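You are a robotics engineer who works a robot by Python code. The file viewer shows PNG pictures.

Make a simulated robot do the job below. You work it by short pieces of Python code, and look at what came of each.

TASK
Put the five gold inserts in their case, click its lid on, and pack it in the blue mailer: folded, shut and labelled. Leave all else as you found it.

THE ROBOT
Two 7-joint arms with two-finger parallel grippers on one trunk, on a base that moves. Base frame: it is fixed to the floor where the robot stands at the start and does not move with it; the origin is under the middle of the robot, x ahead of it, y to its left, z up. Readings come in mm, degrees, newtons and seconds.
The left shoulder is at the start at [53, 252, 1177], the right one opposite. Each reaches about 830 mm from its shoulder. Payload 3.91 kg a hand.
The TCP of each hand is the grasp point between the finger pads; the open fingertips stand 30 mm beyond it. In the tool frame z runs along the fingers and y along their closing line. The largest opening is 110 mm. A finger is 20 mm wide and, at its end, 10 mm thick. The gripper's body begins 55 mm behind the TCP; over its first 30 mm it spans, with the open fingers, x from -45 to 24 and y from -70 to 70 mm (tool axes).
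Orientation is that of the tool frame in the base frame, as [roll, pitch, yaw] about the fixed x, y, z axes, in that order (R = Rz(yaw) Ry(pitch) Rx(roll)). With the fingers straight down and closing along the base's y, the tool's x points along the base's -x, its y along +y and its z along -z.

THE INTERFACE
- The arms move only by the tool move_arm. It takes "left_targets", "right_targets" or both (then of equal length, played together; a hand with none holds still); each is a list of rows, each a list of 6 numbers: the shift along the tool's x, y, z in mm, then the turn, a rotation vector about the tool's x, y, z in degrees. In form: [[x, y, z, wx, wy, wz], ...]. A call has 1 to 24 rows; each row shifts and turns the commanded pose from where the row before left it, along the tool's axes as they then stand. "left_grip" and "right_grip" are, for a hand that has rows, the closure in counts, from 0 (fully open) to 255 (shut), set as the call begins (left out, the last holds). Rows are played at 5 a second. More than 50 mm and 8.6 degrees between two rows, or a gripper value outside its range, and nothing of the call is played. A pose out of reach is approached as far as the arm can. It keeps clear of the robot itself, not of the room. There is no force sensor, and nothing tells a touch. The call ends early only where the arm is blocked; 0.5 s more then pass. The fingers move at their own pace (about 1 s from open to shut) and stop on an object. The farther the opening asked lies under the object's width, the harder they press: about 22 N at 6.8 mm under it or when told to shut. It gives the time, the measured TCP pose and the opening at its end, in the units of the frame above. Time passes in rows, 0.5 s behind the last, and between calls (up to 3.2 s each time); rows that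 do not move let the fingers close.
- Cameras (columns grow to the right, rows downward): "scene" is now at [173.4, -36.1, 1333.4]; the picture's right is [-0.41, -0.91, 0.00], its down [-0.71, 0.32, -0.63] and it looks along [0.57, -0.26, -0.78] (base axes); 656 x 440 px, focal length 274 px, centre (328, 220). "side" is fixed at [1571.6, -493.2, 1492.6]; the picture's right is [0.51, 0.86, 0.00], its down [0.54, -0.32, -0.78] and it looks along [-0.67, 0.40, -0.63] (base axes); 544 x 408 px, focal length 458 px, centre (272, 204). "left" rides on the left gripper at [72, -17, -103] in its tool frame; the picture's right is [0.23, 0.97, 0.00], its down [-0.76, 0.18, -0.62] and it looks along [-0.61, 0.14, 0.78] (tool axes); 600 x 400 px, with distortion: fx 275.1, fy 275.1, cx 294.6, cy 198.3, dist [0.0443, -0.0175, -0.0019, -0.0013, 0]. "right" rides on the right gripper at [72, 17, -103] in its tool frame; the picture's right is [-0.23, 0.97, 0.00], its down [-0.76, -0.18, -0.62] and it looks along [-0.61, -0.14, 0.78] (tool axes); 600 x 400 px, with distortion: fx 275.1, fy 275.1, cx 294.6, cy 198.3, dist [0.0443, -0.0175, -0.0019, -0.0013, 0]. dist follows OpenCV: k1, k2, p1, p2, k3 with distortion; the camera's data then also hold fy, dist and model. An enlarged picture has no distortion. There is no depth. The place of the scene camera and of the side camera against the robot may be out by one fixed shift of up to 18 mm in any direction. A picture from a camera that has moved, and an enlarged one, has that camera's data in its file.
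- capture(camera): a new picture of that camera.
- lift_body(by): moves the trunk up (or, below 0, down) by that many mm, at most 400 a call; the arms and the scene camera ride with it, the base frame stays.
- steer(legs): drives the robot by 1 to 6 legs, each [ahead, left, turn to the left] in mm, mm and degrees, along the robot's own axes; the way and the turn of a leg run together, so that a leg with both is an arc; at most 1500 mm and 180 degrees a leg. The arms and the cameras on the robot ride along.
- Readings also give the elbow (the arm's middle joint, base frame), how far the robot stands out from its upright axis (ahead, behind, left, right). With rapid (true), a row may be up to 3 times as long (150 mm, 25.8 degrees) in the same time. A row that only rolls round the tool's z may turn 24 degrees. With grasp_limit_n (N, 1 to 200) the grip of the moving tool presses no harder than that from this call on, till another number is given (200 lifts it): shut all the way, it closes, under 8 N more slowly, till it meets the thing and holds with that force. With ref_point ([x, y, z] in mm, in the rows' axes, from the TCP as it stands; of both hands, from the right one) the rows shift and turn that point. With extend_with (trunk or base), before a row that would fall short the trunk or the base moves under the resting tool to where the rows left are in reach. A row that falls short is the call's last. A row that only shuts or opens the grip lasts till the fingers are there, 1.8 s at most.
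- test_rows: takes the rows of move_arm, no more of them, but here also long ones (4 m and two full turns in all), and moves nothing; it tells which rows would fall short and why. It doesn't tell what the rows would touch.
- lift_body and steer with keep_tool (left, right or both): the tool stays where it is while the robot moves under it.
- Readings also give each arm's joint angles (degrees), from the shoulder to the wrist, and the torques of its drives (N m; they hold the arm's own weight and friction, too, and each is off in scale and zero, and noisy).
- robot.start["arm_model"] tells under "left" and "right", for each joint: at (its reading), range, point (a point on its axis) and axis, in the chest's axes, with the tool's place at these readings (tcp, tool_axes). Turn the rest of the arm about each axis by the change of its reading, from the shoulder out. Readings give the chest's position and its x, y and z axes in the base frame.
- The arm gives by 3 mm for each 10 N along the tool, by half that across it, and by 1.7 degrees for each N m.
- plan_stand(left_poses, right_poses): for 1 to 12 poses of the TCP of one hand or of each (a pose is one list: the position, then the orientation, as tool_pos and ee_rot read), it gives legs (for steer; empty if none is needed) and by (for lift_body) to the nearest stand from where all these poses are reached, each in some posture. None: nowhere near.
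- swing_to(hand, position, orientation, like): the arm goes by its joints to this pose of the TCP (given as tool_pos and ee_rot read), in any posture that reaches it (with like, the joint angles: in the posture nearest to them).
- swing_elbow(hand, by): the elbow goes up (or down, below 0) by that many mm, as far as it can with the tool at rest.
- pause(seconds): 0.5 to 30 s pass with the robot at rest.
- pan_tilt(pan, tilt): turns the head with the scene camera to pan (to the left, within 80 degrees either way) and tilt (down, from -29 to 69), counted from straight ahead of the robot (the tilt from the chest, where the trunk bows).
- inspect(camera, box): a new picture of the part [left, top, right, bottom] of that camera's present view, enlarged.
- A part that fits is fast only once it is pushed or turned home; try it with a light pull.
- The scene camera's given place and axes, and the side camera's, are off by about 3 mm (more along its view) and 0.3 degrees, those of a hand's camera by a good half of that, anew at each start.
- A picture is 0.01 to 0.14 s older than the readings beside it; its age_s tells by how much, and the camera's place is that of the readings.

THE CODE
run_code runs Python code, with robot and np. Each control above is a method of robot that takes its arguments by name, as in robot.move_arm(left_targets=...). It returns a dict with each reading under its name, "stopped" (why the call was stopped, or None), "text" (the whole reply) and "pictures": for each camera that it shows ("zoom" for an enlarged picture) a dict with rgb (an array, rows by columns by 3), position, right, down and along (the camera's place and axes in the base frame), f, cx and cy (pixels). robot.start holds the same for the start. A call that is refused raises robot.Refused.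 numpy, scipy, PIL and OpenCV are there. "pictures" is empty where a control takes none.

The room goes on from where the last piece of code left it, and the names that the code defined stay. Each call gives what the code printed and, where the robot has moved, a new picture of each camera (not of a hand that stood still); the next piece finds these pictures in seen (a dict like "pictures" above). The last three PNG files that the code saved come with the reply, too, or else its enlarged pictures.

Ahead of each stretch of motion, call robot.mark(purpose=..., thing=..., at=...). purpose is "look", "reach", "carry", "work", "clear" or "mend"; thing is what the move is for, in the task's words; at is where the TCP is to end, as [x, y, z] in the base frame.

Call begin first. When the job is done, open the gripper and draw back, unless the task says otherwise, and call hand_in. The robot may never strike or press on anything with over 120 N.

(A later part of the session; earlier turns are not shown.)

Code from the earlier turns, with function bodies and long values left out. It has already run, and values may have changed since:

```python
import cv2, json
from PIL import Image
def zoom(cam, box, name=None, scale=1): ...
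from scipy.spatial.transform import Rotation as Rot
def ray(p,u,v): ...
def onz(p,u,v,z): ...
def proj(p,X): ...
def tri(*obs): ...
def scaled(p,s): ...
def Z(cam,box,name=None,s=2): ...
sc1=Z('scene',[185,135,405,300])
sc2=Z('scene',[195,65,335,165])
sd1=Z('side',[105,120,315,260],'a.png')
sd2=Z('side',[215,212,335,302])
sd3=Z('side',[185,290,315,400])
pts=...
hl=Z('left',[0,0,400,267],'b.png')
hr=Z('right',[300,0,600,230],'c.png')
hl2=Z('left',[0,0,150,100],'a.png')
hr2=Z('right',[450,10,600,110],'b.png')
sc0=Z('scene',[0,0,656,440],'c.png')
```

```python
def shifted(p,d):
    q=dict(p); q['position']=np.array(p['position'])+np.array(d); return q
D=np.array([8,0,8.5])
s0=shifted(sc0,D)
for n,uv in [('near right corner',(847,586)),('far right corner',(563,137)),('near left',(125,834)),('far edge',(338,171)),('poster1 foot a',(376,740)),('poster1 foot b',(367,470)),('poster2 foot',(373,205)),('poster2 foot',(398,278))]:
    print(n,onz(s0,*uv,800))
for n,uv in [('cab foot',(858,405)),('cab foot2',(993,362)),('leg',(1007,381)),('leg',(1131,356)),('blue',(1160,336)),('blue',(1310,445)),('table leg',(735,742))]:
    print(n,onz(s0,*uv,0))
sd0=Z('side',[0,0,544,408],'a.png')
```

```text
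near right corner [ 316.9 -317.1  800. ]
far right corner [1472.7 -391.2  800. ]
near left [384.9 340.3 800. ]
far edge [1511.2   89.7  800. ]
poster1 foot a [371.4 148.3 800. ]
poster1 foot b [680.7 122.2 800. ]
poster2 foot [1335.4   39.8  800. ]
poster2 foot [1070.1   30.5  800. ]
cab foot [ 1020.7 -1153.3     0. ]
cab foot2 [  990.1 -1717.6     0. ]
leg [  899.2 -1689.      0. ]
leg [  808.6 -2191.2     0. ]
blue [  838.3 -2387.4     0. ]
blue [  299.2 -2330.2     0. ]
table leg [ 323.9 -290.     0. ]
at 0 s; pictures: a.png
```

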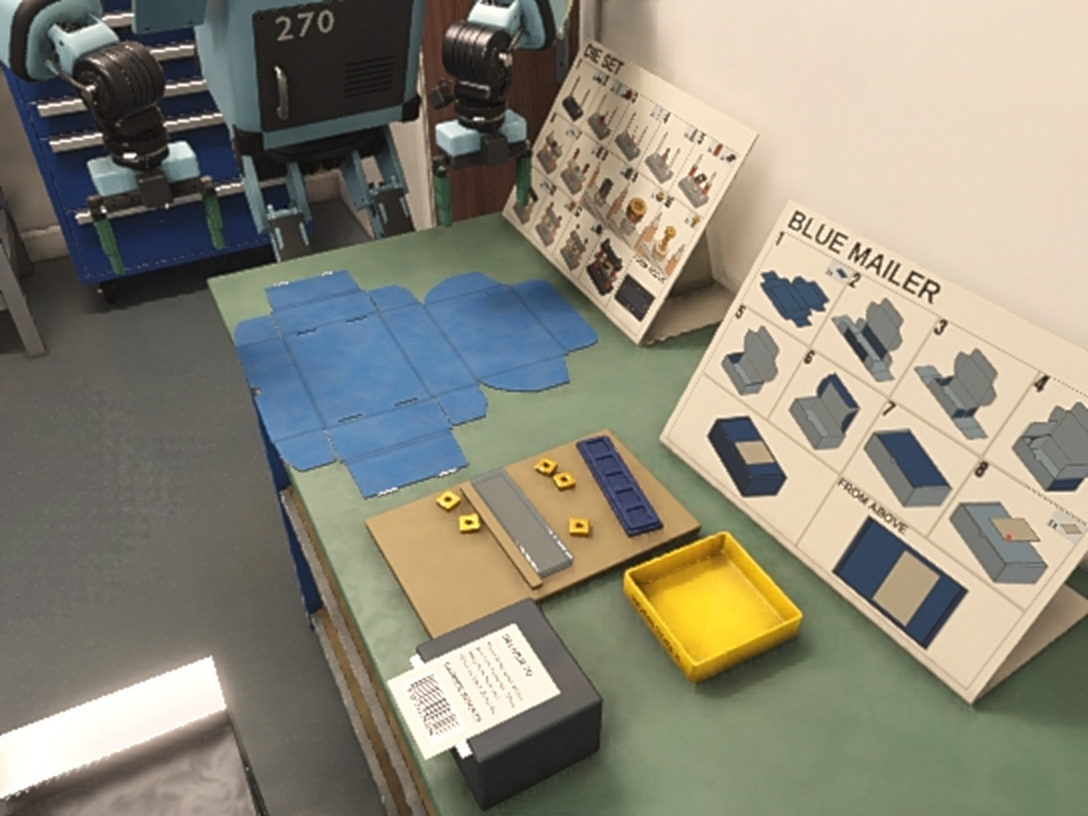

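```python
d0=shifted(sd0,D)
print('bench corner',tri((s0,680,178),(d0,214,658)))
for n,uv in [('cart wheel',(103,300)),('leg',(37,355)),('floor',(0,400)),('floor',(0,600)),('floor',(150,600)),('wall',(40,262))]:
    print(n,onz(d0,*uv,0))
def ortho(p,c,z,w,h,s,ang=0):
    # top view centred on c; picture right = direction ang; s px/mm
    a=np.radians(ang); ex=np.array([np.cos(a),np.sin(a)]); ey=np.array([-np.sin(a),np.cos(a)])
    j,i=np.meshgrid((np.arange(int(w*s))+.5)/s-w/2,h/2-(np.arange(int(h*s))+.5)/s)
    X=np.stack([c[0]+j*ex[0]+i*ey[0],c[1]+j*ex[1]+i*ey[1],np.full(j.shape,z)],-1).reshape(-1,3)
    uv=proj(p,X).reshape(j.shape+(2,)).astype(np.float32)-0.5
    return cv2.remap(p['rgb'],uv[...,0],uv[...,1],cv2.INTER_CUBIC)
def grid(im,s,step,col=(255,255,255),off=(0,0),alpha=.35):
    im=im.copy();o=im.copy();h,w=im.shape[:2]
    for k in range(-100,101):
        x=int(round(w/2+k*step*s));y=int(round(h/2-k*step*s))
        if 0<=x<w: cv2.line(o,(x,0),(x,h),col,1); cv2.putText(im,str(int(k*step+off[0])),(x+2,12),0,.4,(255,0,0),1)
        if 0<=y<h: cv2.line(o,(0,y),(w,y),col,1); cv2.putText(im,str(int(k*step+off[1])),(2,y-2),0,.4,(255,0,0),1)
    return cv2.addWeighted(im,1-alpha,o,alpha,0)
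def save(im,n): Image.fromarray(im).save(n)
save(grid(ortho(shifted(sd1,D),(637,-216),803,560,700,2,-4.9)[:1000],2,1000),'a.png')
save(grid(ortho(shifted(sd2,D),(990,-150),819,240,260,4,0),4,20,off=(990,-150)),'b.png')
for x in ([640,-200,850],):
    print(robot.plan_stand(left_poses=[[520,-200,850,180,0,-94],[640,0,850,180,0,-94]],right_poses=[[980,-60,840,180,0,-94],[750,-200,850,180,0,-94],[1180,-370,900,180,0,-94]])['text'])
```

```text
bench corner (array([1054.3, -486.2,  871.9]), [4.9, 4.9])
cart wheel [-1157.7  -421.      0. ]
leg [-950.7 -635.8    0. ]
floor [-781.3 -749.     0. ]
floor [ -51.3 -828.1    0. ]
floor [ 108.6 -561.7    0. ]
wall [-1504.9  -552.      0. ]
legs: None
by: None
at 0 s; pictures: scene, side, a.png, b.png
```

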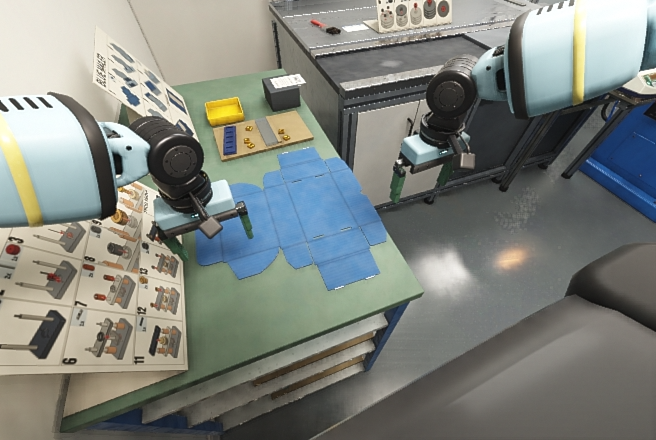

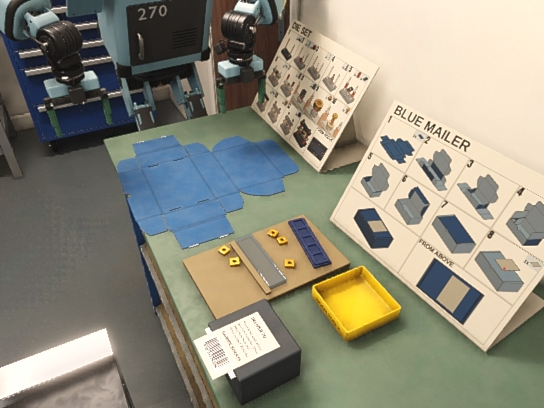

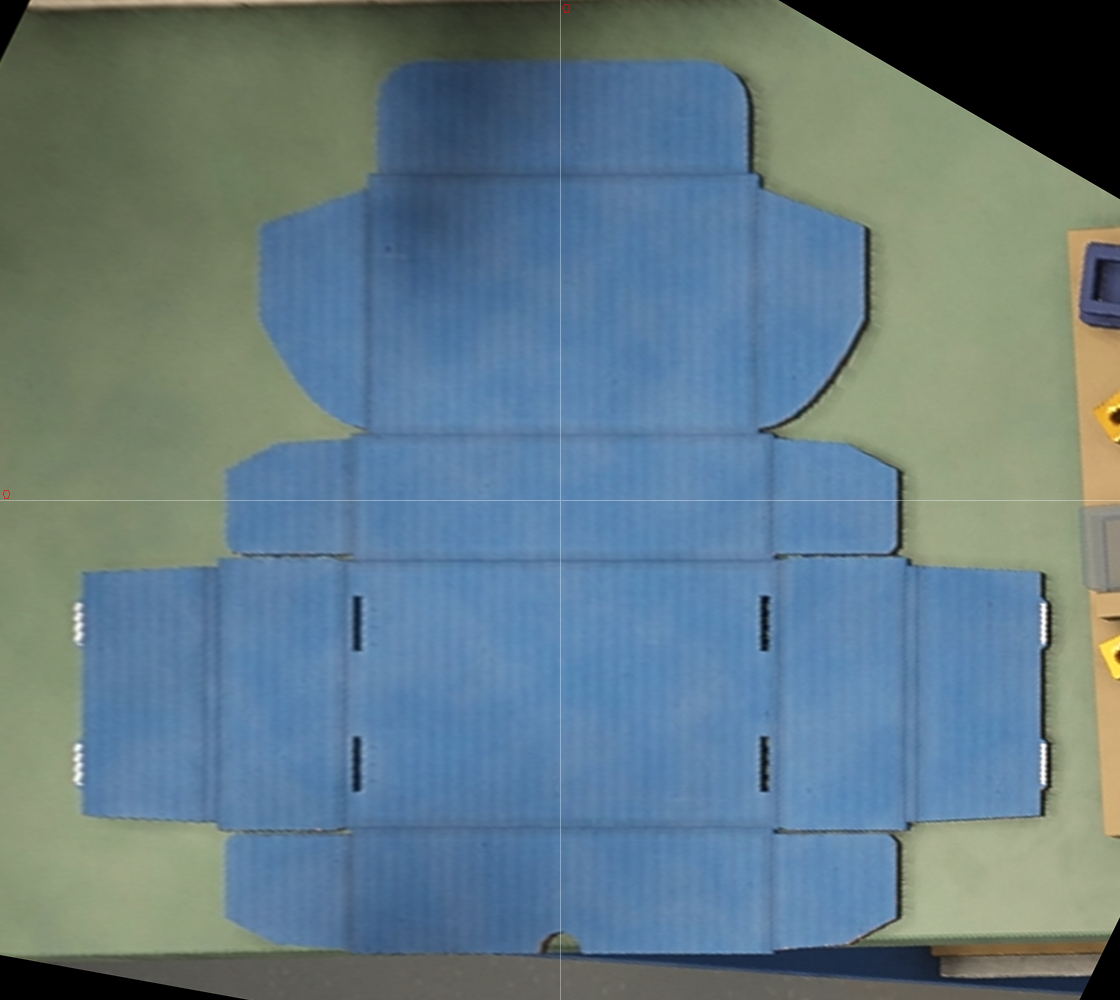

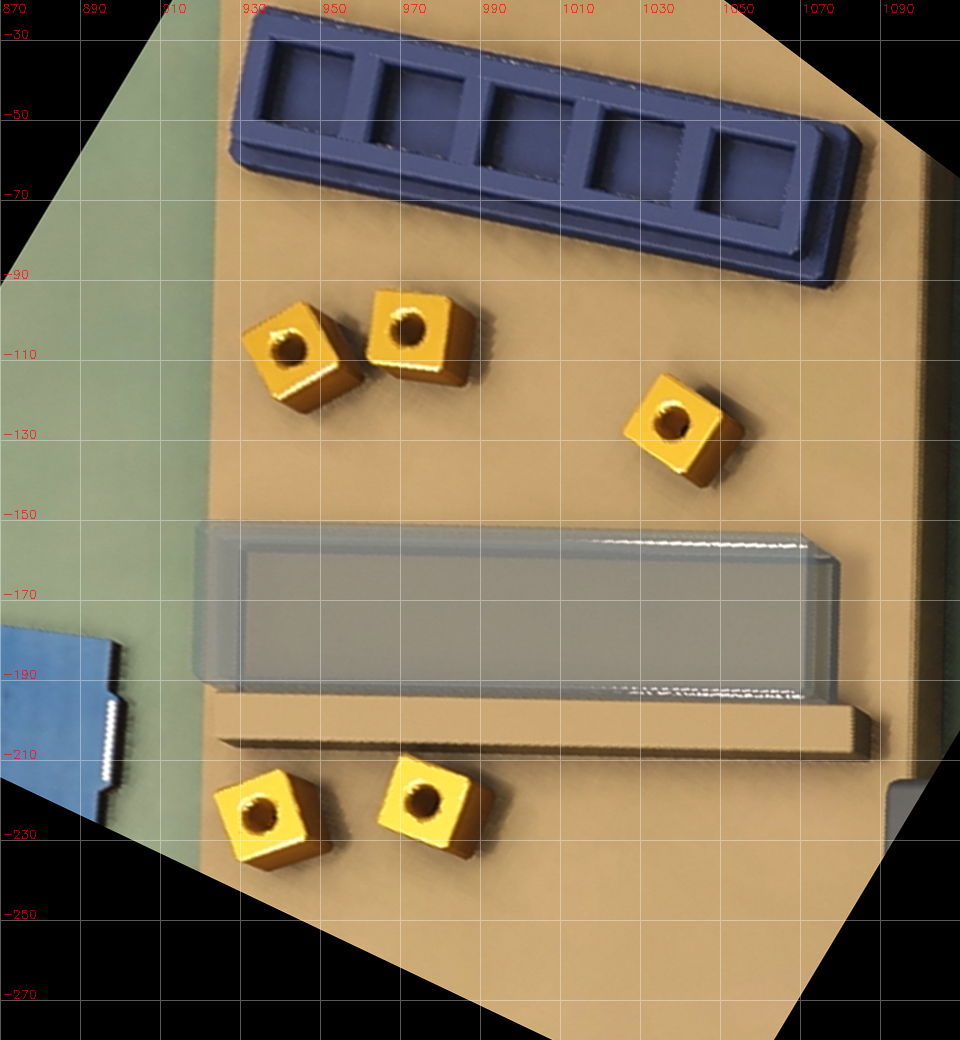

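```python
for L,Rr in [(None,[[950,-45,850,180,0,-99],[1060,-65,850,180,0,-99],[935,-224,850,180,0,-99]]),
            ([[520,-200,850,180,0,-94]],[[750,-200,850,180,0,-94]]),
            ([[520,-200,850,180,0,-94]],[[750,-200,850,180,0,-94],[1000,-55,850,180,0,-99]])]:
    kw={}
    if L: kw['left_poses']=L
    kw['right_poses']=Rr
    r=robot.plan_stand(**kw); print(r['text'])
r=robot.test_rows(right_targets=[[-350,0,100,0,0,0]]); print(r['text']); print(r.keys())
```

```text
legs: [[675.0, -675.0, 0.0], [0.0, 0.0, 90.0]]
by: -200.0
legs: [[225.0, -600.0, 0.0], [0.0, 0.0, 60.0]]
by: -200.0
legs: [[675.0, -675.0, 0.0], [0.0, 0.0, 90.0]]
by: -200.0
right hand would fall short: row 1 (row 1: joint 1, 2 at its end (1 is at the shoulder); short by 189.0 mm and 0.0 degrees; no clear posture reaches the last pose from here; it does with the base 200.0 mm ahead and 0.0 to the left and the trunk moved by -150.0; with extend_with the robot looks for a place from which the rows are in reach)
dict_keys(['stopped', 'text', 'right hand would fall short', 'pictures'])
at 0 s; pictures: scene, side
```

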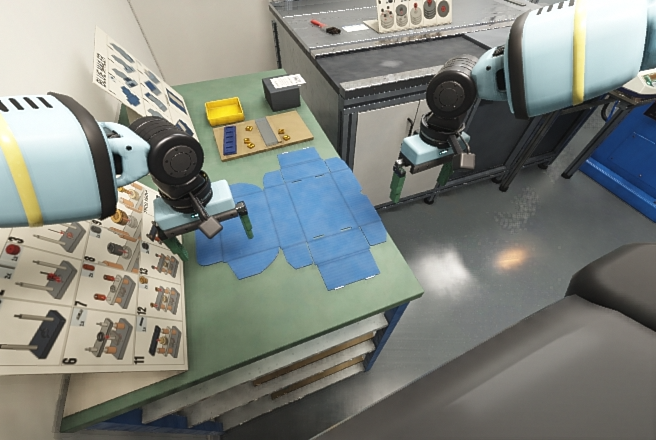

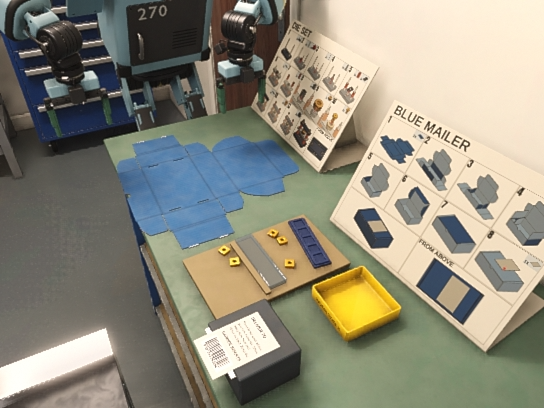

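```python
a=ortho(s0,(300,-800),0,1800,1800,0.5); b=ortho(d0,(300,-800),0,1800,1800,0.5)
m=np.where((b.sum(2)>0)[...,None]&((np.arange(900)[None,:,None]<400)),b,a)
save(grid(m,0.5,200,off=(300,-800)),'a.png')
AM=robot.start['arm_model']
def fk(side,q,full=False):
    m=AM[side]; R=np.eye(3); t=np.zeros(3); P=[];Ax=[]
    for i in range(7):
        ax=np.array(m['axis'][i]);ax=ax/np.linalg.norm(ax);pt=np.array(m['point'][i])
        P.append(R@pt+t);Ax.append(R@ax)
        Ri=Rot.from_rotvec(ax*np.radians(q[i]-m['at'][i])).as_matrix()
        t=R@(pt-Ri@pt)+t; R=R@Ri
    p=R@np.array(m['tcp'])+t; T=R@np.array(m['tool_axes']).T
    return (p,T,np.array(P),np.array(Ax)) if full else (p,T)
def chest(r): return np.array(r['chest position']),np.array(r['chest axes']).T
for s in ('left','right'):
    p,T,P,Ax=fk(s,robot.start[s+'_joint angles'],True); c,C=chest(robot.start)
    print(C@p+c,Rot.from_matrix(C@T).as_euler('xyz',degrees=True)); print((C@P.T).T+c)
    print(fk(s,[0,0,0,0,0,0,0],True))
```

```text
[530.4  34.9 933.9] [-180.     0.1 -179.9]
[[  53.2  182.3 1176.1]
 [  53.2  252.3 1176.1]
 [ 149.   267.6 1199.7]
 [ 379.9  277.6 1241.3]
 [ 446.6  205.8 1210.1]
 [ 530.3   35.  1123.9]
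 [ 530.3   34.9 1068.9]]
(array([  19.9,  252.1, -830. ]), array([[-1., -0.,  0.],
       [-0.,  1.,  0.],
       [-0.,  0., -1.]]), array([[  20. ,  182. ,    0. ],
       [  20. ,  252. ,    0. ],
       [  20. ,  252. ,  -99.9],
       [  50. ,  252. , -332.8],
       [  19.9,  252.1, -431.1],
       [  19.9,  252.1, -640. ],
       [  19.9,  252.1, -695. ]]), array([[ 0., -1.,  0.],
       [ 1.,  0.,  0.],
       [-0., -0.,  1.],
       [-0., -1.,  0.],
       [-0., -0.,  1.],
       [ 0., -1., -0.],
       [-0., -0.,  1.]]))
[ 477.2 -378.7  956.7] [-179.9    0.  -180. ]
[[  53.2 -181.7 1176.1]
 [  53.2 -251.7 1176.1]
 [ 100.7 -330.2 1215.5]
 [ 237.1 -504.2 1294.7]
 [ 327.4 -478.1 1253.1]
 [ 477.  -378.5 1146.7]
 [ 477.1 -378.5 1091.8]]
(array([  20.2, -252.1, -829.9]), array([[-1., -0.,  0.],
       [-0.,  1.,  0.],
       [-0., -0., -1.]]), array([[  20. , -182. ,    0. ],
       [  20. , -252. ,    0. ],
       [  20. , -252. ,  -99.8],
       [  50. , -252.1, -332.8],
       [  20.1, -252. , -431.1],
       [  20.1, -252.1, -639.9],
       [  20.1, -252.1, -694.9]]), array([[ 0., -1.,  0.],
       [-1.,  0., -0.],
       [-0.,  0., -1.],
       [ 0., -1.,  0.],
       [ 0., -0., -1.],
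       [ 0., -1.,  0.],
       [ 0.,  0., -1.]]))
at 0 s; pictures: a.png
```

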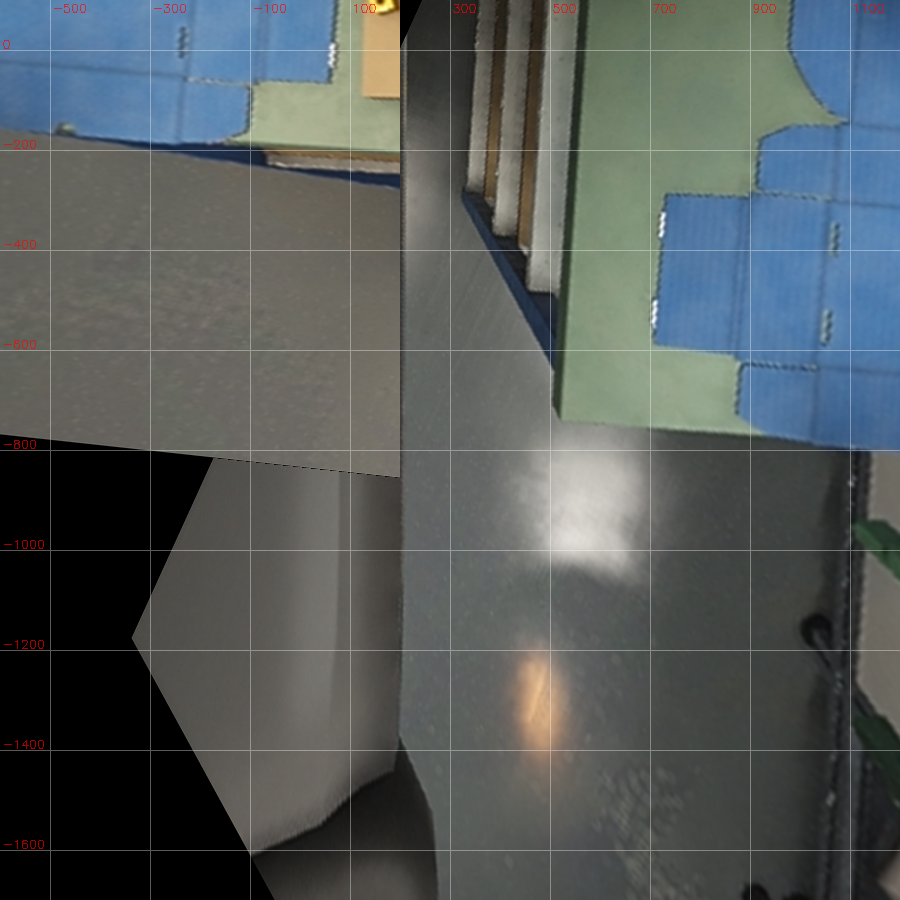

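```python
def leg_to(cur,tgt):
    th=np.radians(tgt[2]-cur[2]); h=np.radians(cur[2])
    d=np.array([[np.cos(h),np.sin(h)],[-np.sin(h),np.cos(h)]])@(np.array(tgt[:2],float)-np.array(cur[:2]))
    if abs(th)>1e-4:
        V=np.array([[np.sin(th),-(1-np.cos(th))],[1-np.cos(th),np.sin(th)]])/th; d=np.linalg.solve(V,d)
    return [float(d[0]),float(d[1]),float(np.degrees(th))]
c0=robot.start['robot x, y, heading']
legs=[leg_to(c0,(0,-640,0)),leg_to((0,-640,0),(675,-685,86))]
print(legs)
robot.mark(purpose='reach',thing='gold inserts',at=[1086,-235,957])
S=robot.steer(legs=legs); print(S['text'])
```

```text
[[-1.3409705582775078, -640.6014954478485, 0.1], [509.47036686709794, -542.7979812509002, 86.0]]
time_s: 11.1
left_tool_pos: [685.9, -160.0, 934.3]
left_ee_rot: [-180.0, -0.1, -94.3]
left_finger_gap: 110.1
left_joint angles: [126.4, 8.8, -120.2, 80.7, 109.7, -65.6, 63.9]
left_joint torques: [20.79, 0.75, 7.39, -2.88, 0.01, -0.02, 0.09]
left_elbow: [435.4, -292.9, 1243.4]
right_tool_pos: [1093.6, -245.1, 957.7]
right_ee_rot: [180.0, 0.1, -94.3]
right_finger_gap: 110.0
right_joint angles: [-27.7, 128.2, 29.1, 103.6, 109.1, -59.4, 33.7]
right_joint torques: [14.4, 4.67, 6.85, -2.09, -0.08, 0.2, 0.11]
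right_elbow: [1201.3, -493.6, 1297.1]
trunk travel left (down, up): [-436.0, 78.0]
robot x, y, heading: [679.4, -693.1, 85.7]
stands out: [579.0, 280.0, 353.0, 585.0]
chest position: [683.3, -656.8, 1183.6]
chest axes: [[0.0704, 0.9206, -0.3842], [-0.9971, 0.0762, -0.0003], [0.029, 0.3831, 0.9233]]
head pan, tilt: [-24.5, 51.2]
cut short: leg 2
at 11 s; pictures: scene, right, left, side
```

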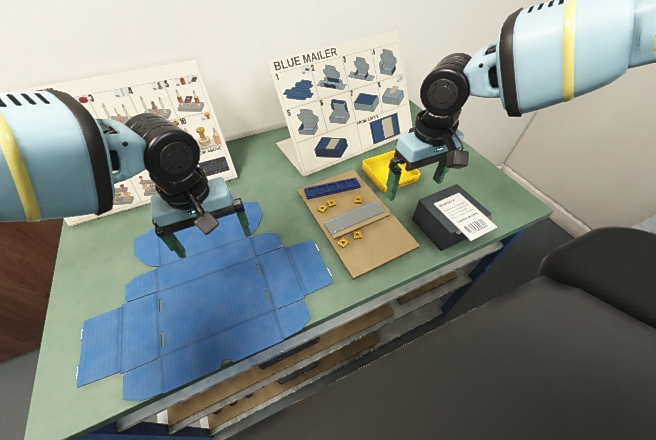

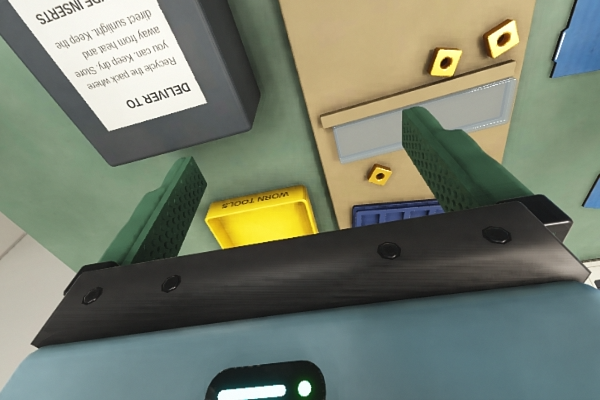

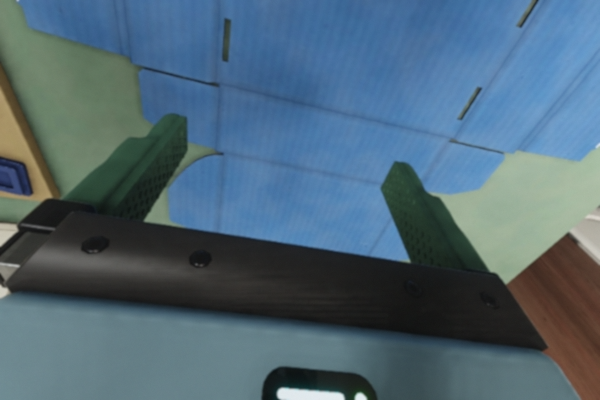

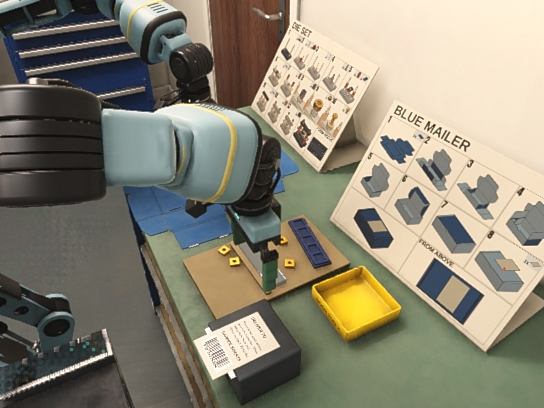

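```python
print(S['stopped'],[k for k in S.keys()])
sc3=Z('scene',[290,160,410,260],'a.png'); hr3=Z('right',[310,10,540,240],'b.png')
sd4=Z('side',[0,240,200,408],'c.png')
```

```text
None ['stopped', 'text', 'time_s', 'left_tool_pos', 'left_ee_rot', 'left_finger_gap', 'left_joint angles', 'left_joint torques', 'left_elbow', 'right_tool_pos', 'right_ee_rot', 'right_finger_gap', 'right_joint angles', 'right_joint torques', 'right_elbow', 'trunk travel left (down, up)', 'robot x, y, heading', 'stands out', 'chest position', 'chest axes', 'head pan, tilt', 'cut short', 'pictures']
at 11 s; pictures: a.png, b.png, c.png
```

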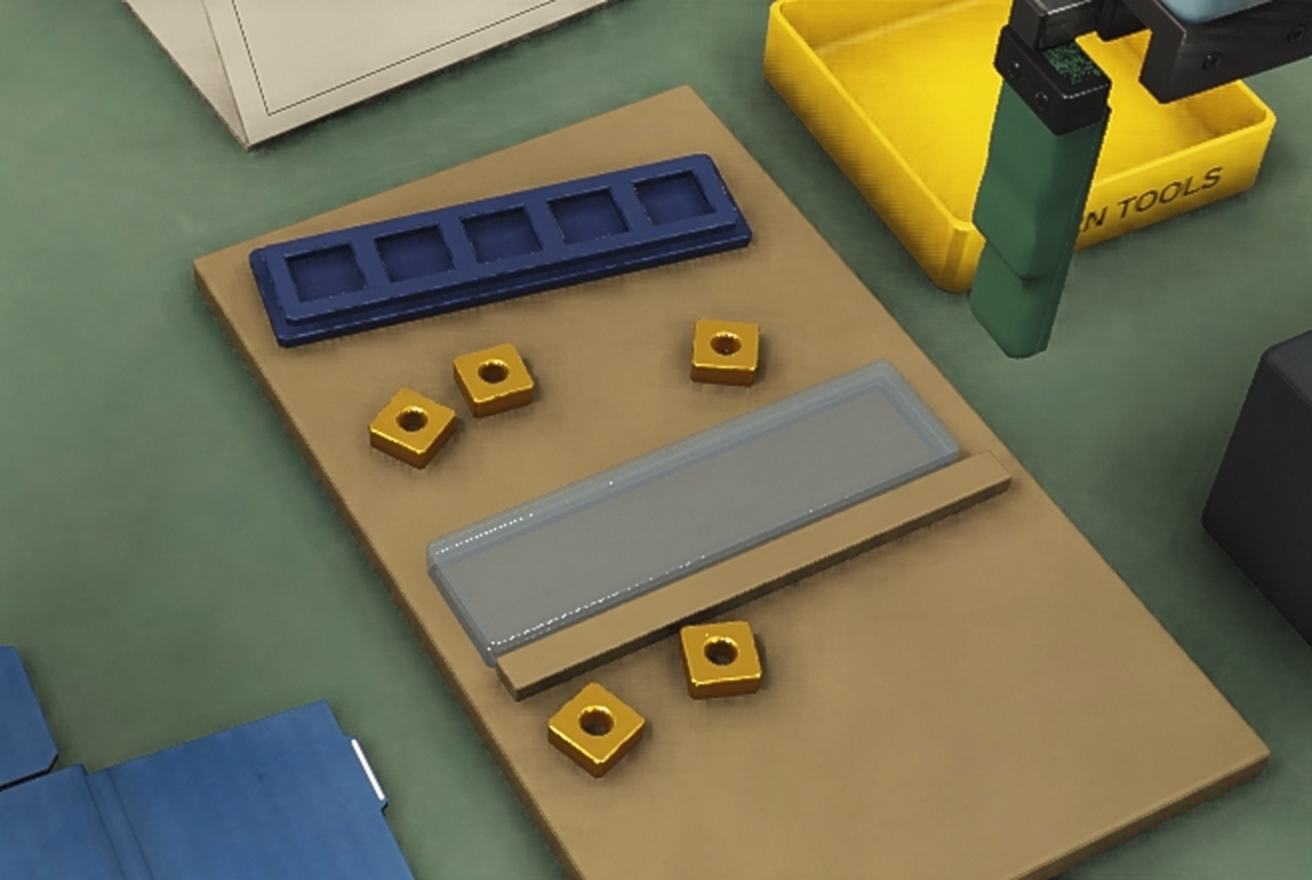

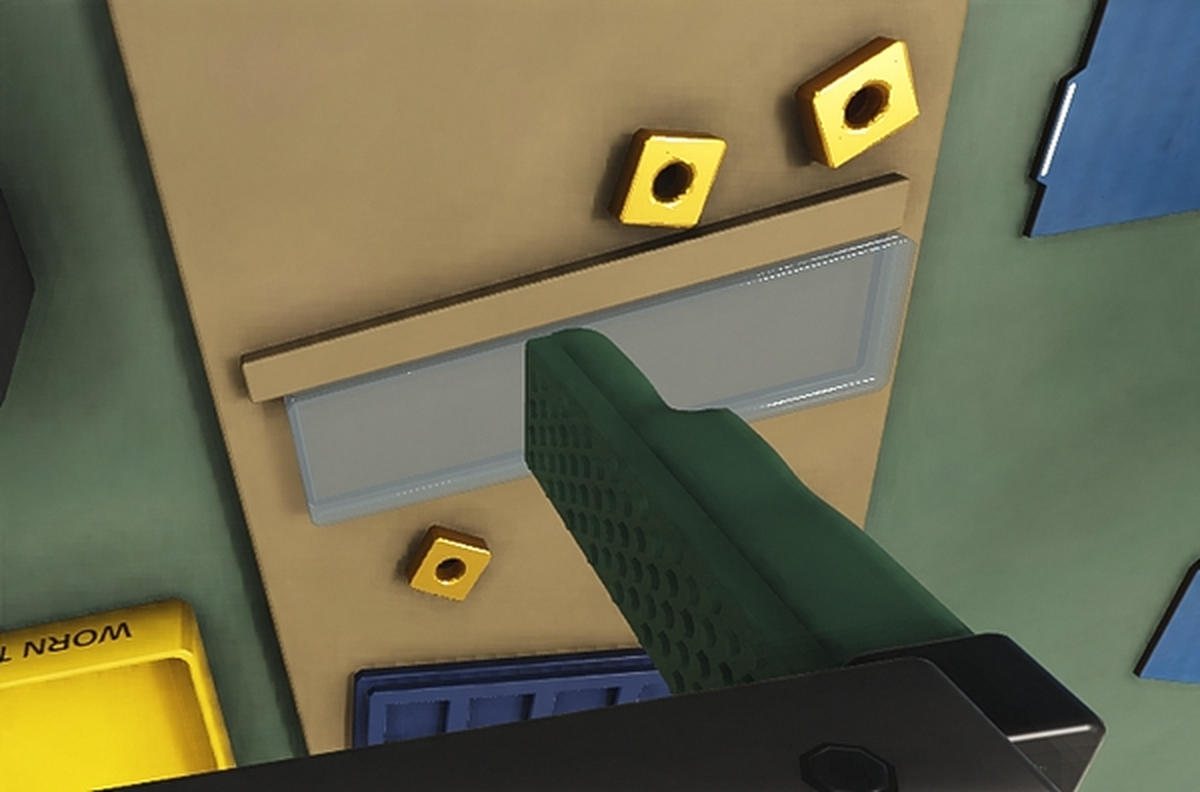

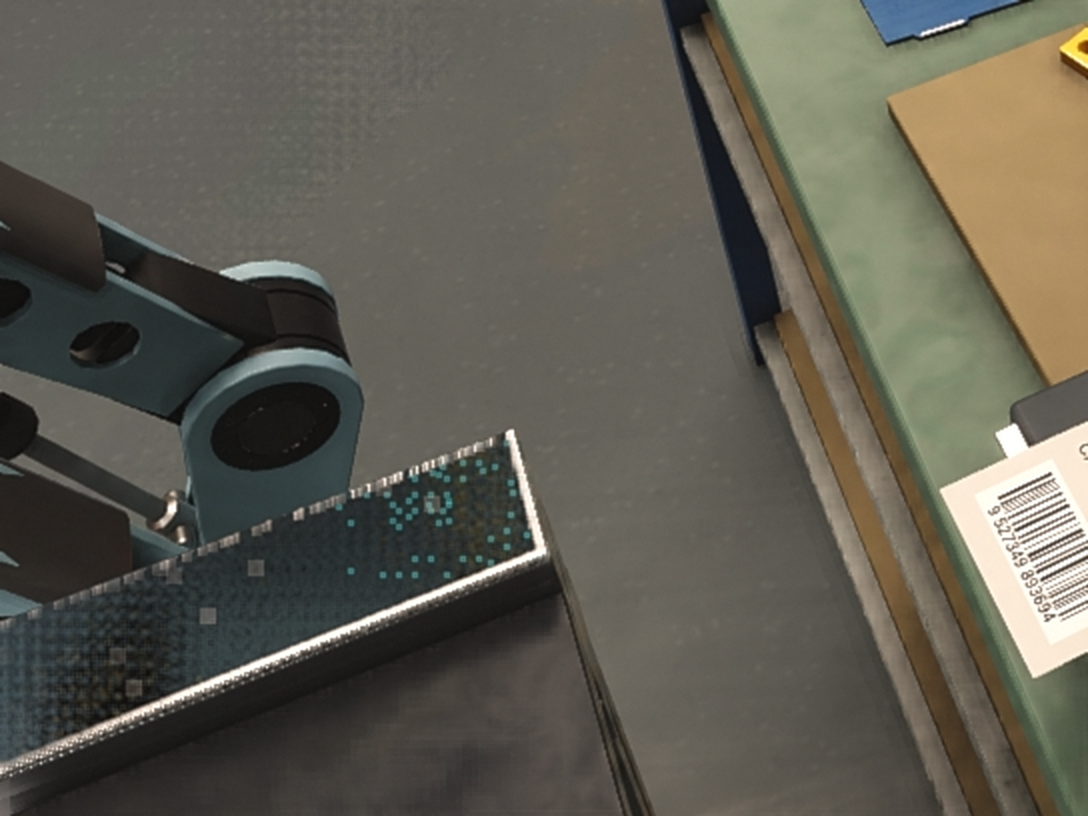

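```python
hl4=Z('left',[100,0,340,160],'a.png'); hl5=Z('left',[360,0,600,160+40],'b.png'); sc4=Z('scene',[60,200,350,410],'c.png')
```

```text
at 11 s; pictures: a.png, b.png, c.png
```

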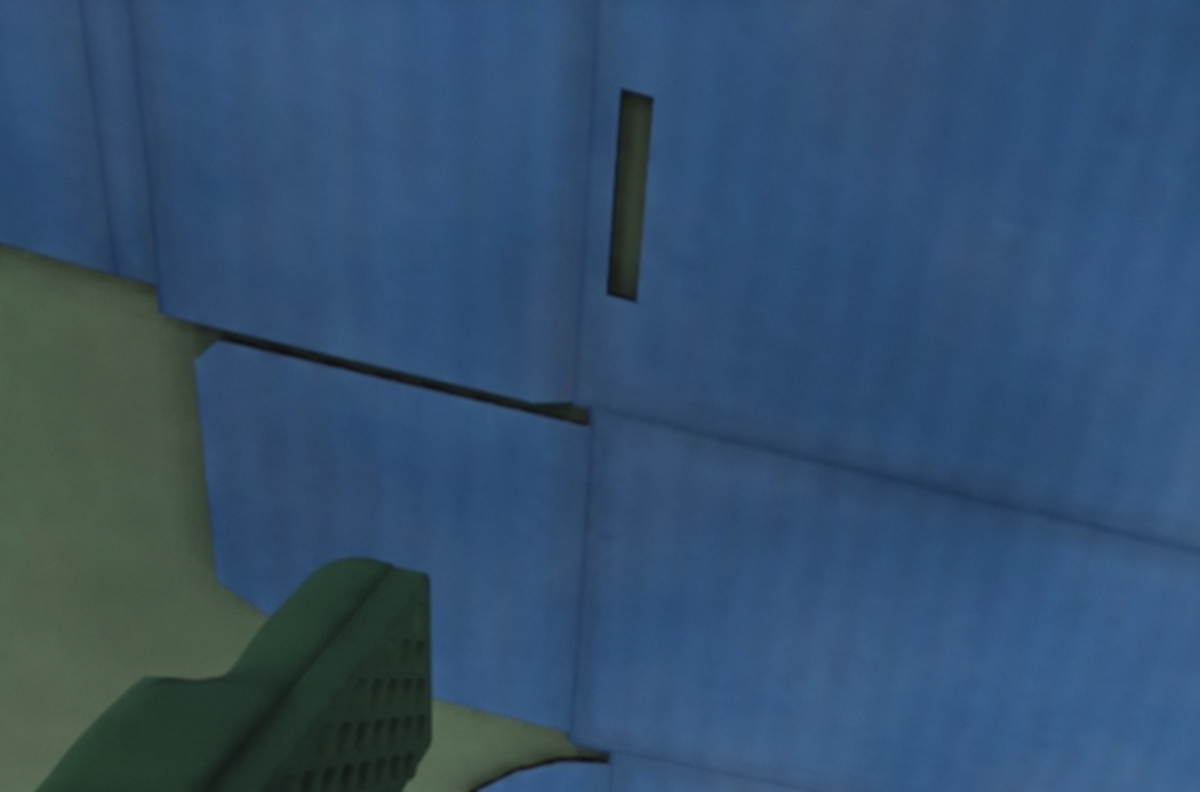

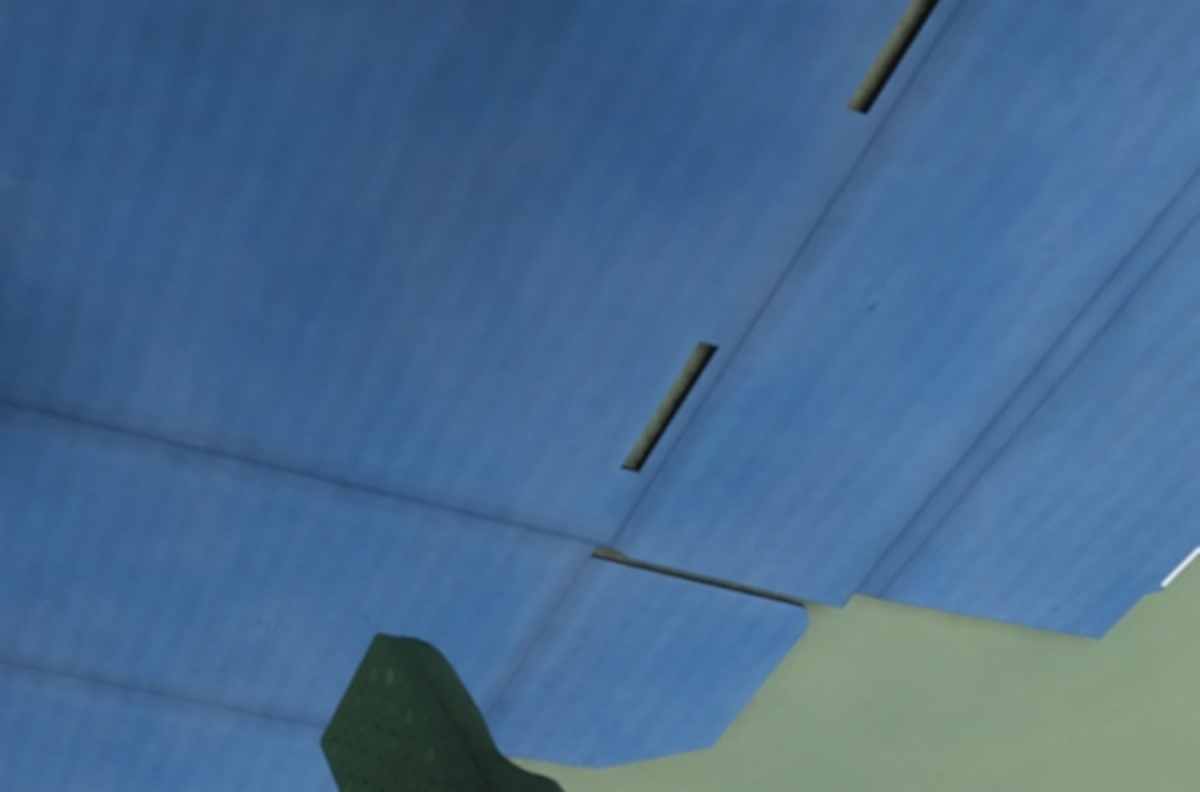

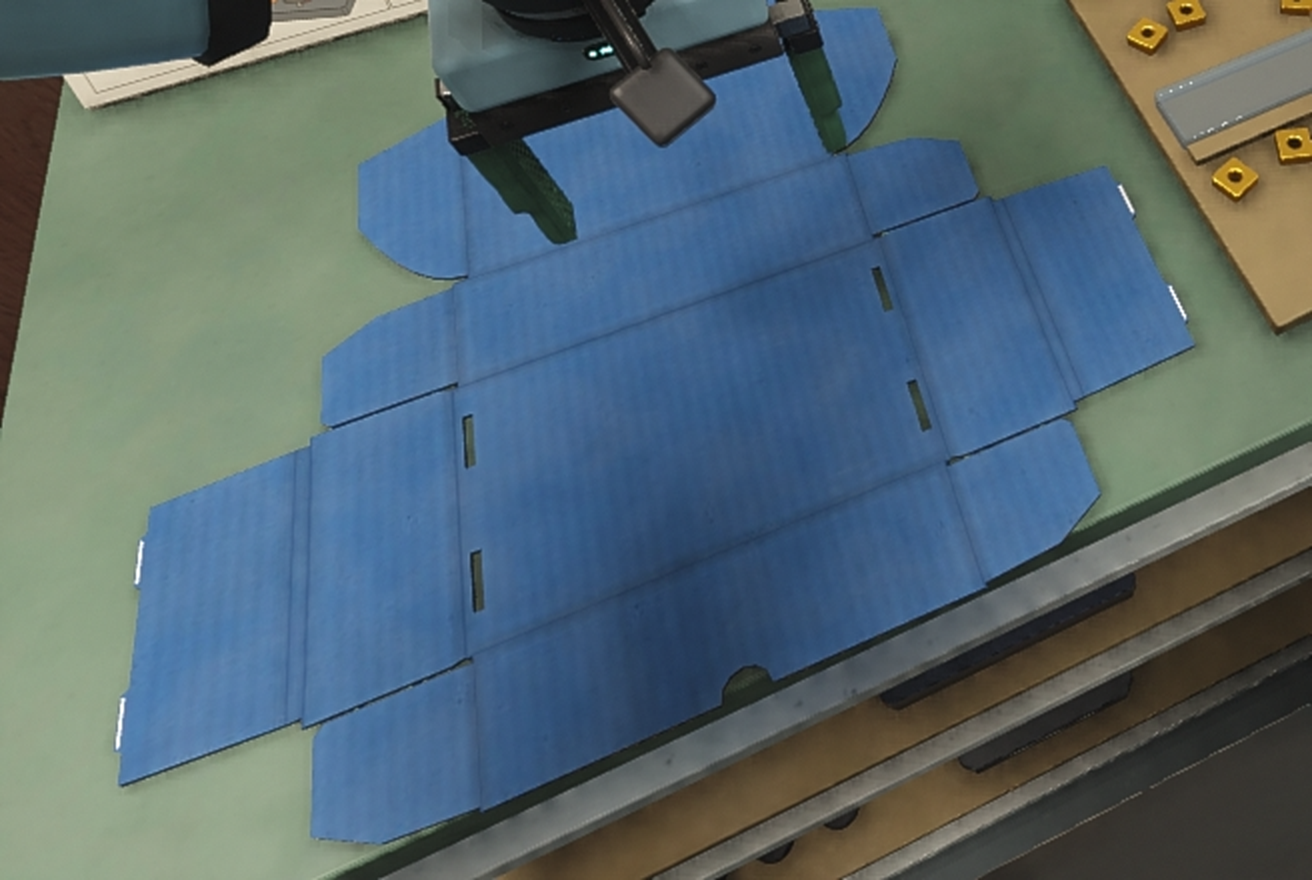

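```python
from scipy.optimize import least_squares
OBS=[]  # (point, cam, stand, pic, u, v)
def ob(name,cam,st,p,u,v): OBS.append((name,cam,st,{k:w for k,w in p.items() if k!='rgb'},u,v))
for k,(a,b) in pts.items():
    if k in('sideA_out1','sideA_out2','sideB_out1','sideB_out2','slotA1','slotA2','slotB1','slotB2','earAback','earAfront','earBfront','lidflapA'):
        ob('m_'+k,'scene',0,sc1,*a); ob('m_'+k,'side',0,sd1,*b)
for k,a in dict(sideA_out1=(150,507),sideA_out2=(120,784),sideB_out1=(1106,167),sideB_out2=(1194,345),slotA1=(469,441),slotA2=(477,581),slotB1=(881,288),slotB2=(919,405),earAback=(322,358),earAfront=(311,836),earBfront=(1101,494),lidflapA=(359,164)).items(): ob('m_'+k,'scene',1,sc4,*a)
def ctr(p,quad):
    X=np.mean([onz(p,*q,803) for q in quad],0); return proj(p,X)[0]
ob('m_slotB1','left',1,hl4,*ctr(hl4,[(621,88),(654,97),(637,302),(607,295)]))
ob('m_slotA1','left',1,hl5,*ctr(hl5,[(699,342),(719,346),(639,472),(621,468)]))
ob('m_sideA_out1','left',1,hl5,1101,638); ob('m_earAback','left',1,hl5,711,747)
ob('m_earAback','left',0,hl,428,66); ob('m_lidflapA','left',0,hl,866,177)
ob('m_slotA1','right',0,hr2,*ctr(hr2,[(521,655),(784,617),(767,660),(509,696)]))
ob('m_slotA2','right',0,hr,*ctr(hr,[(617,360),(724,344),(722,361),(614,377)]))
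ob('m_earAfront','right',0,hr,385,135)
ob('m_c1','left',0,hl2,281,385); ob('m_c1','right',0,hr2,767,660); ob('m_c1','left',1,hl5,621,468)
ob('m_c2','left',0,hl2,514,387); ob('m_c2','right',0,hr2,986,579); ob('m_c2','left',1,hl5,591,556)
ob('m_sideB_out1','right',1,hr3,1030,236); ob('m_sideB_out1','scene',1,sc3,325,701)
INS={'i1':((514,552),(677,458),(726,344),(450,569)),'i2':((496,659),(611,249),(493,371),None),'i3':((530,701),(527,184),(412,419),None),'i4':((802,576),(178,443),(721,653),(673,181)),'i5':((844,632),(83,341),(596,721),(866,104))}
for k,(a,b,c,d) in INS.items():
    ob(k,'scene',0,sc2,*a); ob(k,'side',0,sd2,*b); ob(k,'scene',1,sc3,*c)
    if d: ob(k,'right',1,hr3,*d)
for k,(a,b,c,d) in {'rib1':((660,455),(511,719),(993,451),(251,403)),'rib2':((688,450),(467,741),(1011,478),(243,362)),'rib3':((804,667),(136,287),(514,686),(908,180))}.items():
    ob(k,'scene',0,sc2,*a); ob(k,'side',0,sd2,*b); ob(k,'scene',1,sc3,*c); ob(k,'right',1,hr3,*d)
ob('b1','scene',0,sc2,274,837);ob('b1','side',0,sd2,804,21);ob('b1','scene',1,sc3,192,261)
ob('b2','scene',0,sc2,195,560);ob('b2','scene',1,sc3,688,85)
ob('b3','scene',0,sc2,927,400);ob('b3','scene',1,sc3,1270,753)
CAMS=['scene','side','left','right']
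def corr(p,cam,st,x):
    i=CAMS.index(cam)*6
    B=np.stack([p['right'],p['down'],p['along']],1)
    U,_,Vt=np.linalg.svd(B); B=U@Vt
    pos=np.array(p['position'])+B@x[i:i+3]
    B=B@Rot.from_rotvec(np.radians(x[i+3:i+6])).as_matrix()
    if cam in('scene','side'): pos=pos+x[24:27]
    if st==0 and cam!='side':
        Rz=Rot.from_euler('z',x[29],degrees=True).as_matrix(); c=np.array([500,-200,0]); pos=Rz@(pos-c)+c+np.r_[x[27:29],0]; B=Rz@B
    q=dict(p); q.update(position=pos,right=B[:,0],down=B[:,1],along=B[:,2]); return q
sig=np.r_[[3,3,5,.3,.3,.3]*2,[1.5,1.5,2,.17,.17,.17]*2,[10]*3,[3,3,.3]]
def BA(verbose=True):
    global CX,PT
    names=sorted(set(o[0] for o in OBS)); 
    X0=[tri(*[(o[3],o[4],o[5]) for o in OBS if o[0]==n])[0] for n in names]
    def res(x):
        X=x[31:].reshape(-1,3); r=[]
        for n,cam,st,p,u,v in OBS:
            q=corr(p,cam,st,x); P=X[names.index(n)]
            r+=list((proj(q,P)[0]-[u,v])*np.dot(P-q['position'],q['along'])/q['f']/0.3)
        r+=[(X[i,2]-x[30])/0.4 for i,n in enumerate(names) if n.startswith('m_')]
        return np.r_[r,x[:30]/sig]
    s=least_squares(res,np.r_[np.zeros(30),803,np.ravel(X0)],loss='soft_l1')
    CX=s.x[:31]; PT=dict(zip(names,s.x[31:].reshape(-1,3)))
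    r=res(s.x)[:2*len(OBS)].reshape(-1,2)*.3
    np.set_printoptions(precision=2)
    print(CX[:24].reshape(4,6),CX[24:]); print('rms',np.sqrt((r**2).mean()))
    for o,e in zip(OBS,r):
        if np.abs(e).max()>0.8: print(o[:3],e)
    if verbose:
        for n in names: print(n,PT[n])
    np.set_printoptions(precision=1)
BA()
```

```text
[[-2.67 -1.61 -1.69  0.04 -0.17 -0.14]
 [-2.5   0.15  5.94  0.18 -0.03 -0.15]
 [ 0.11 -0.76 -0.89  0.11 -0.21  0.01]
 [-0.09  1.63  2.76 -0.05 -0.08 -0.05]] [  8.04  -3.3    4.31   2.49  -0.72  -0.04 803.51]
rms 2.684578015664209
('m_lidflapA', 'side', 0) [-2.09 -0.06]
('m_earAback', 'left', 0) [-14.99 -32.49]
('rib1', 'scene', 1) [-1.11 -0.23]
('rib3', 'side', 0) [ 0.19 -0.92]
('rib3', 'scene', 1) [0.91 0.78]
b1 [916.29 -16.13 811.31]
b2 [1094.41  -20.19  812.14]
b3 [1088.49 -316.67  811.71]
i1 [1036.82 -131.8   820.3 ]
i2 [ 971.36 -108.6   820.69]
i3 [ 941.78 -113.76  820.65]
i4 [ 975.4  -225.86  820.62]
i5 [ 935.1  -229.07  820.47]
m_c1 [ 544.19 -161.11  803.79]
m_c2 [ 539.91 -140.06  803.56]
m_earAback [482.34 -93.54 803.74]
m_earAfront [ 463.42 -314.36  803.35]
m_earBfront [ 795.59 -343.05  803.32]
m_lidflapA [508.91  25.74 803.49]
m_sideA_out1 [ 406.83 -137.96  803.43]
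m_sideA_out2 [ 396.77 -257.51  803.26]
m_sideB_out1 [ 881.12 -178.53  803.29]
m_sideB_out2 [ 870.67 -298.09  802.99]
m_slotA1 [ 540.86 -174.71  803.62]
m_slotA2 [ 534.87 -244.29  803.65]
m_slotB1 [ 742.56 -191.56  803.85]
m_slotB2 [ 736.99 -261.57  803.67]
rib1 [1081.32 -201.59  819.15]
rib2 [1080.81 -212.7   818.66]
rib3 [ 922.82 -209.17  818.93]
at 11 s; pictures: none, as the robot has not moved
```

```python
OBS=[o for o in OBS if o[:3]!=('m_earAback','left',0)]
BA(False)
def C(p,cam,st=1): return corr(p,cam,st,CX)
A2,B2,C3,H3=C(sc2,'scene',0),C(sd2,'side'),C(sc3,'scene'),C(hr3,'right')
np.set_printoptions(precision=1)
print('pocket rim corners',tri((B2,708,86),(C3,300,302),(A2,315,766)),tri((B2,785,64),(C3,284,257),(A2,315,724)))
z1=Z('scene',[305,172,365,212],'a.png'); z2=Z('scene',[320,200,390,240],'b.png'); z3=Z('side',[283,214,343,274],'c.png')
```

```text
[[-2.49 -1.54 -2.84  0.04 -0.18 -0.14]
 [-2.18  0.68  3.7   0.19 -0.02 -0.16]
 [ 0.63 -0.75 -0.77  0.06 -0.2   0.01]
 [-0.54  1.71  2.57 -0.05 -0.1  -0.05]] [  7.92  -3.31   4.38   1.38  -0.32  -0.05 802.95]
rms 0.29801034615339456
('m_lidflapA', 'side', 0) [-1.95 -0.06]
('rib1', 'scene', 1) [-1.08 -0.22]
('rib3', 'side', 0) [ 0.19 -0.9 ]
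('rib3', 'scene', 1) [0.94 0.81]
pocket rim corners (array([934.5, -46.8, 816.8]), [8.3, 4.9, 11.2]) (array([940.9, -40.6, 827.8]), [2.4, 4.8, 4.1])
at 11 s; pictures: a.png, b.png, c.png
```

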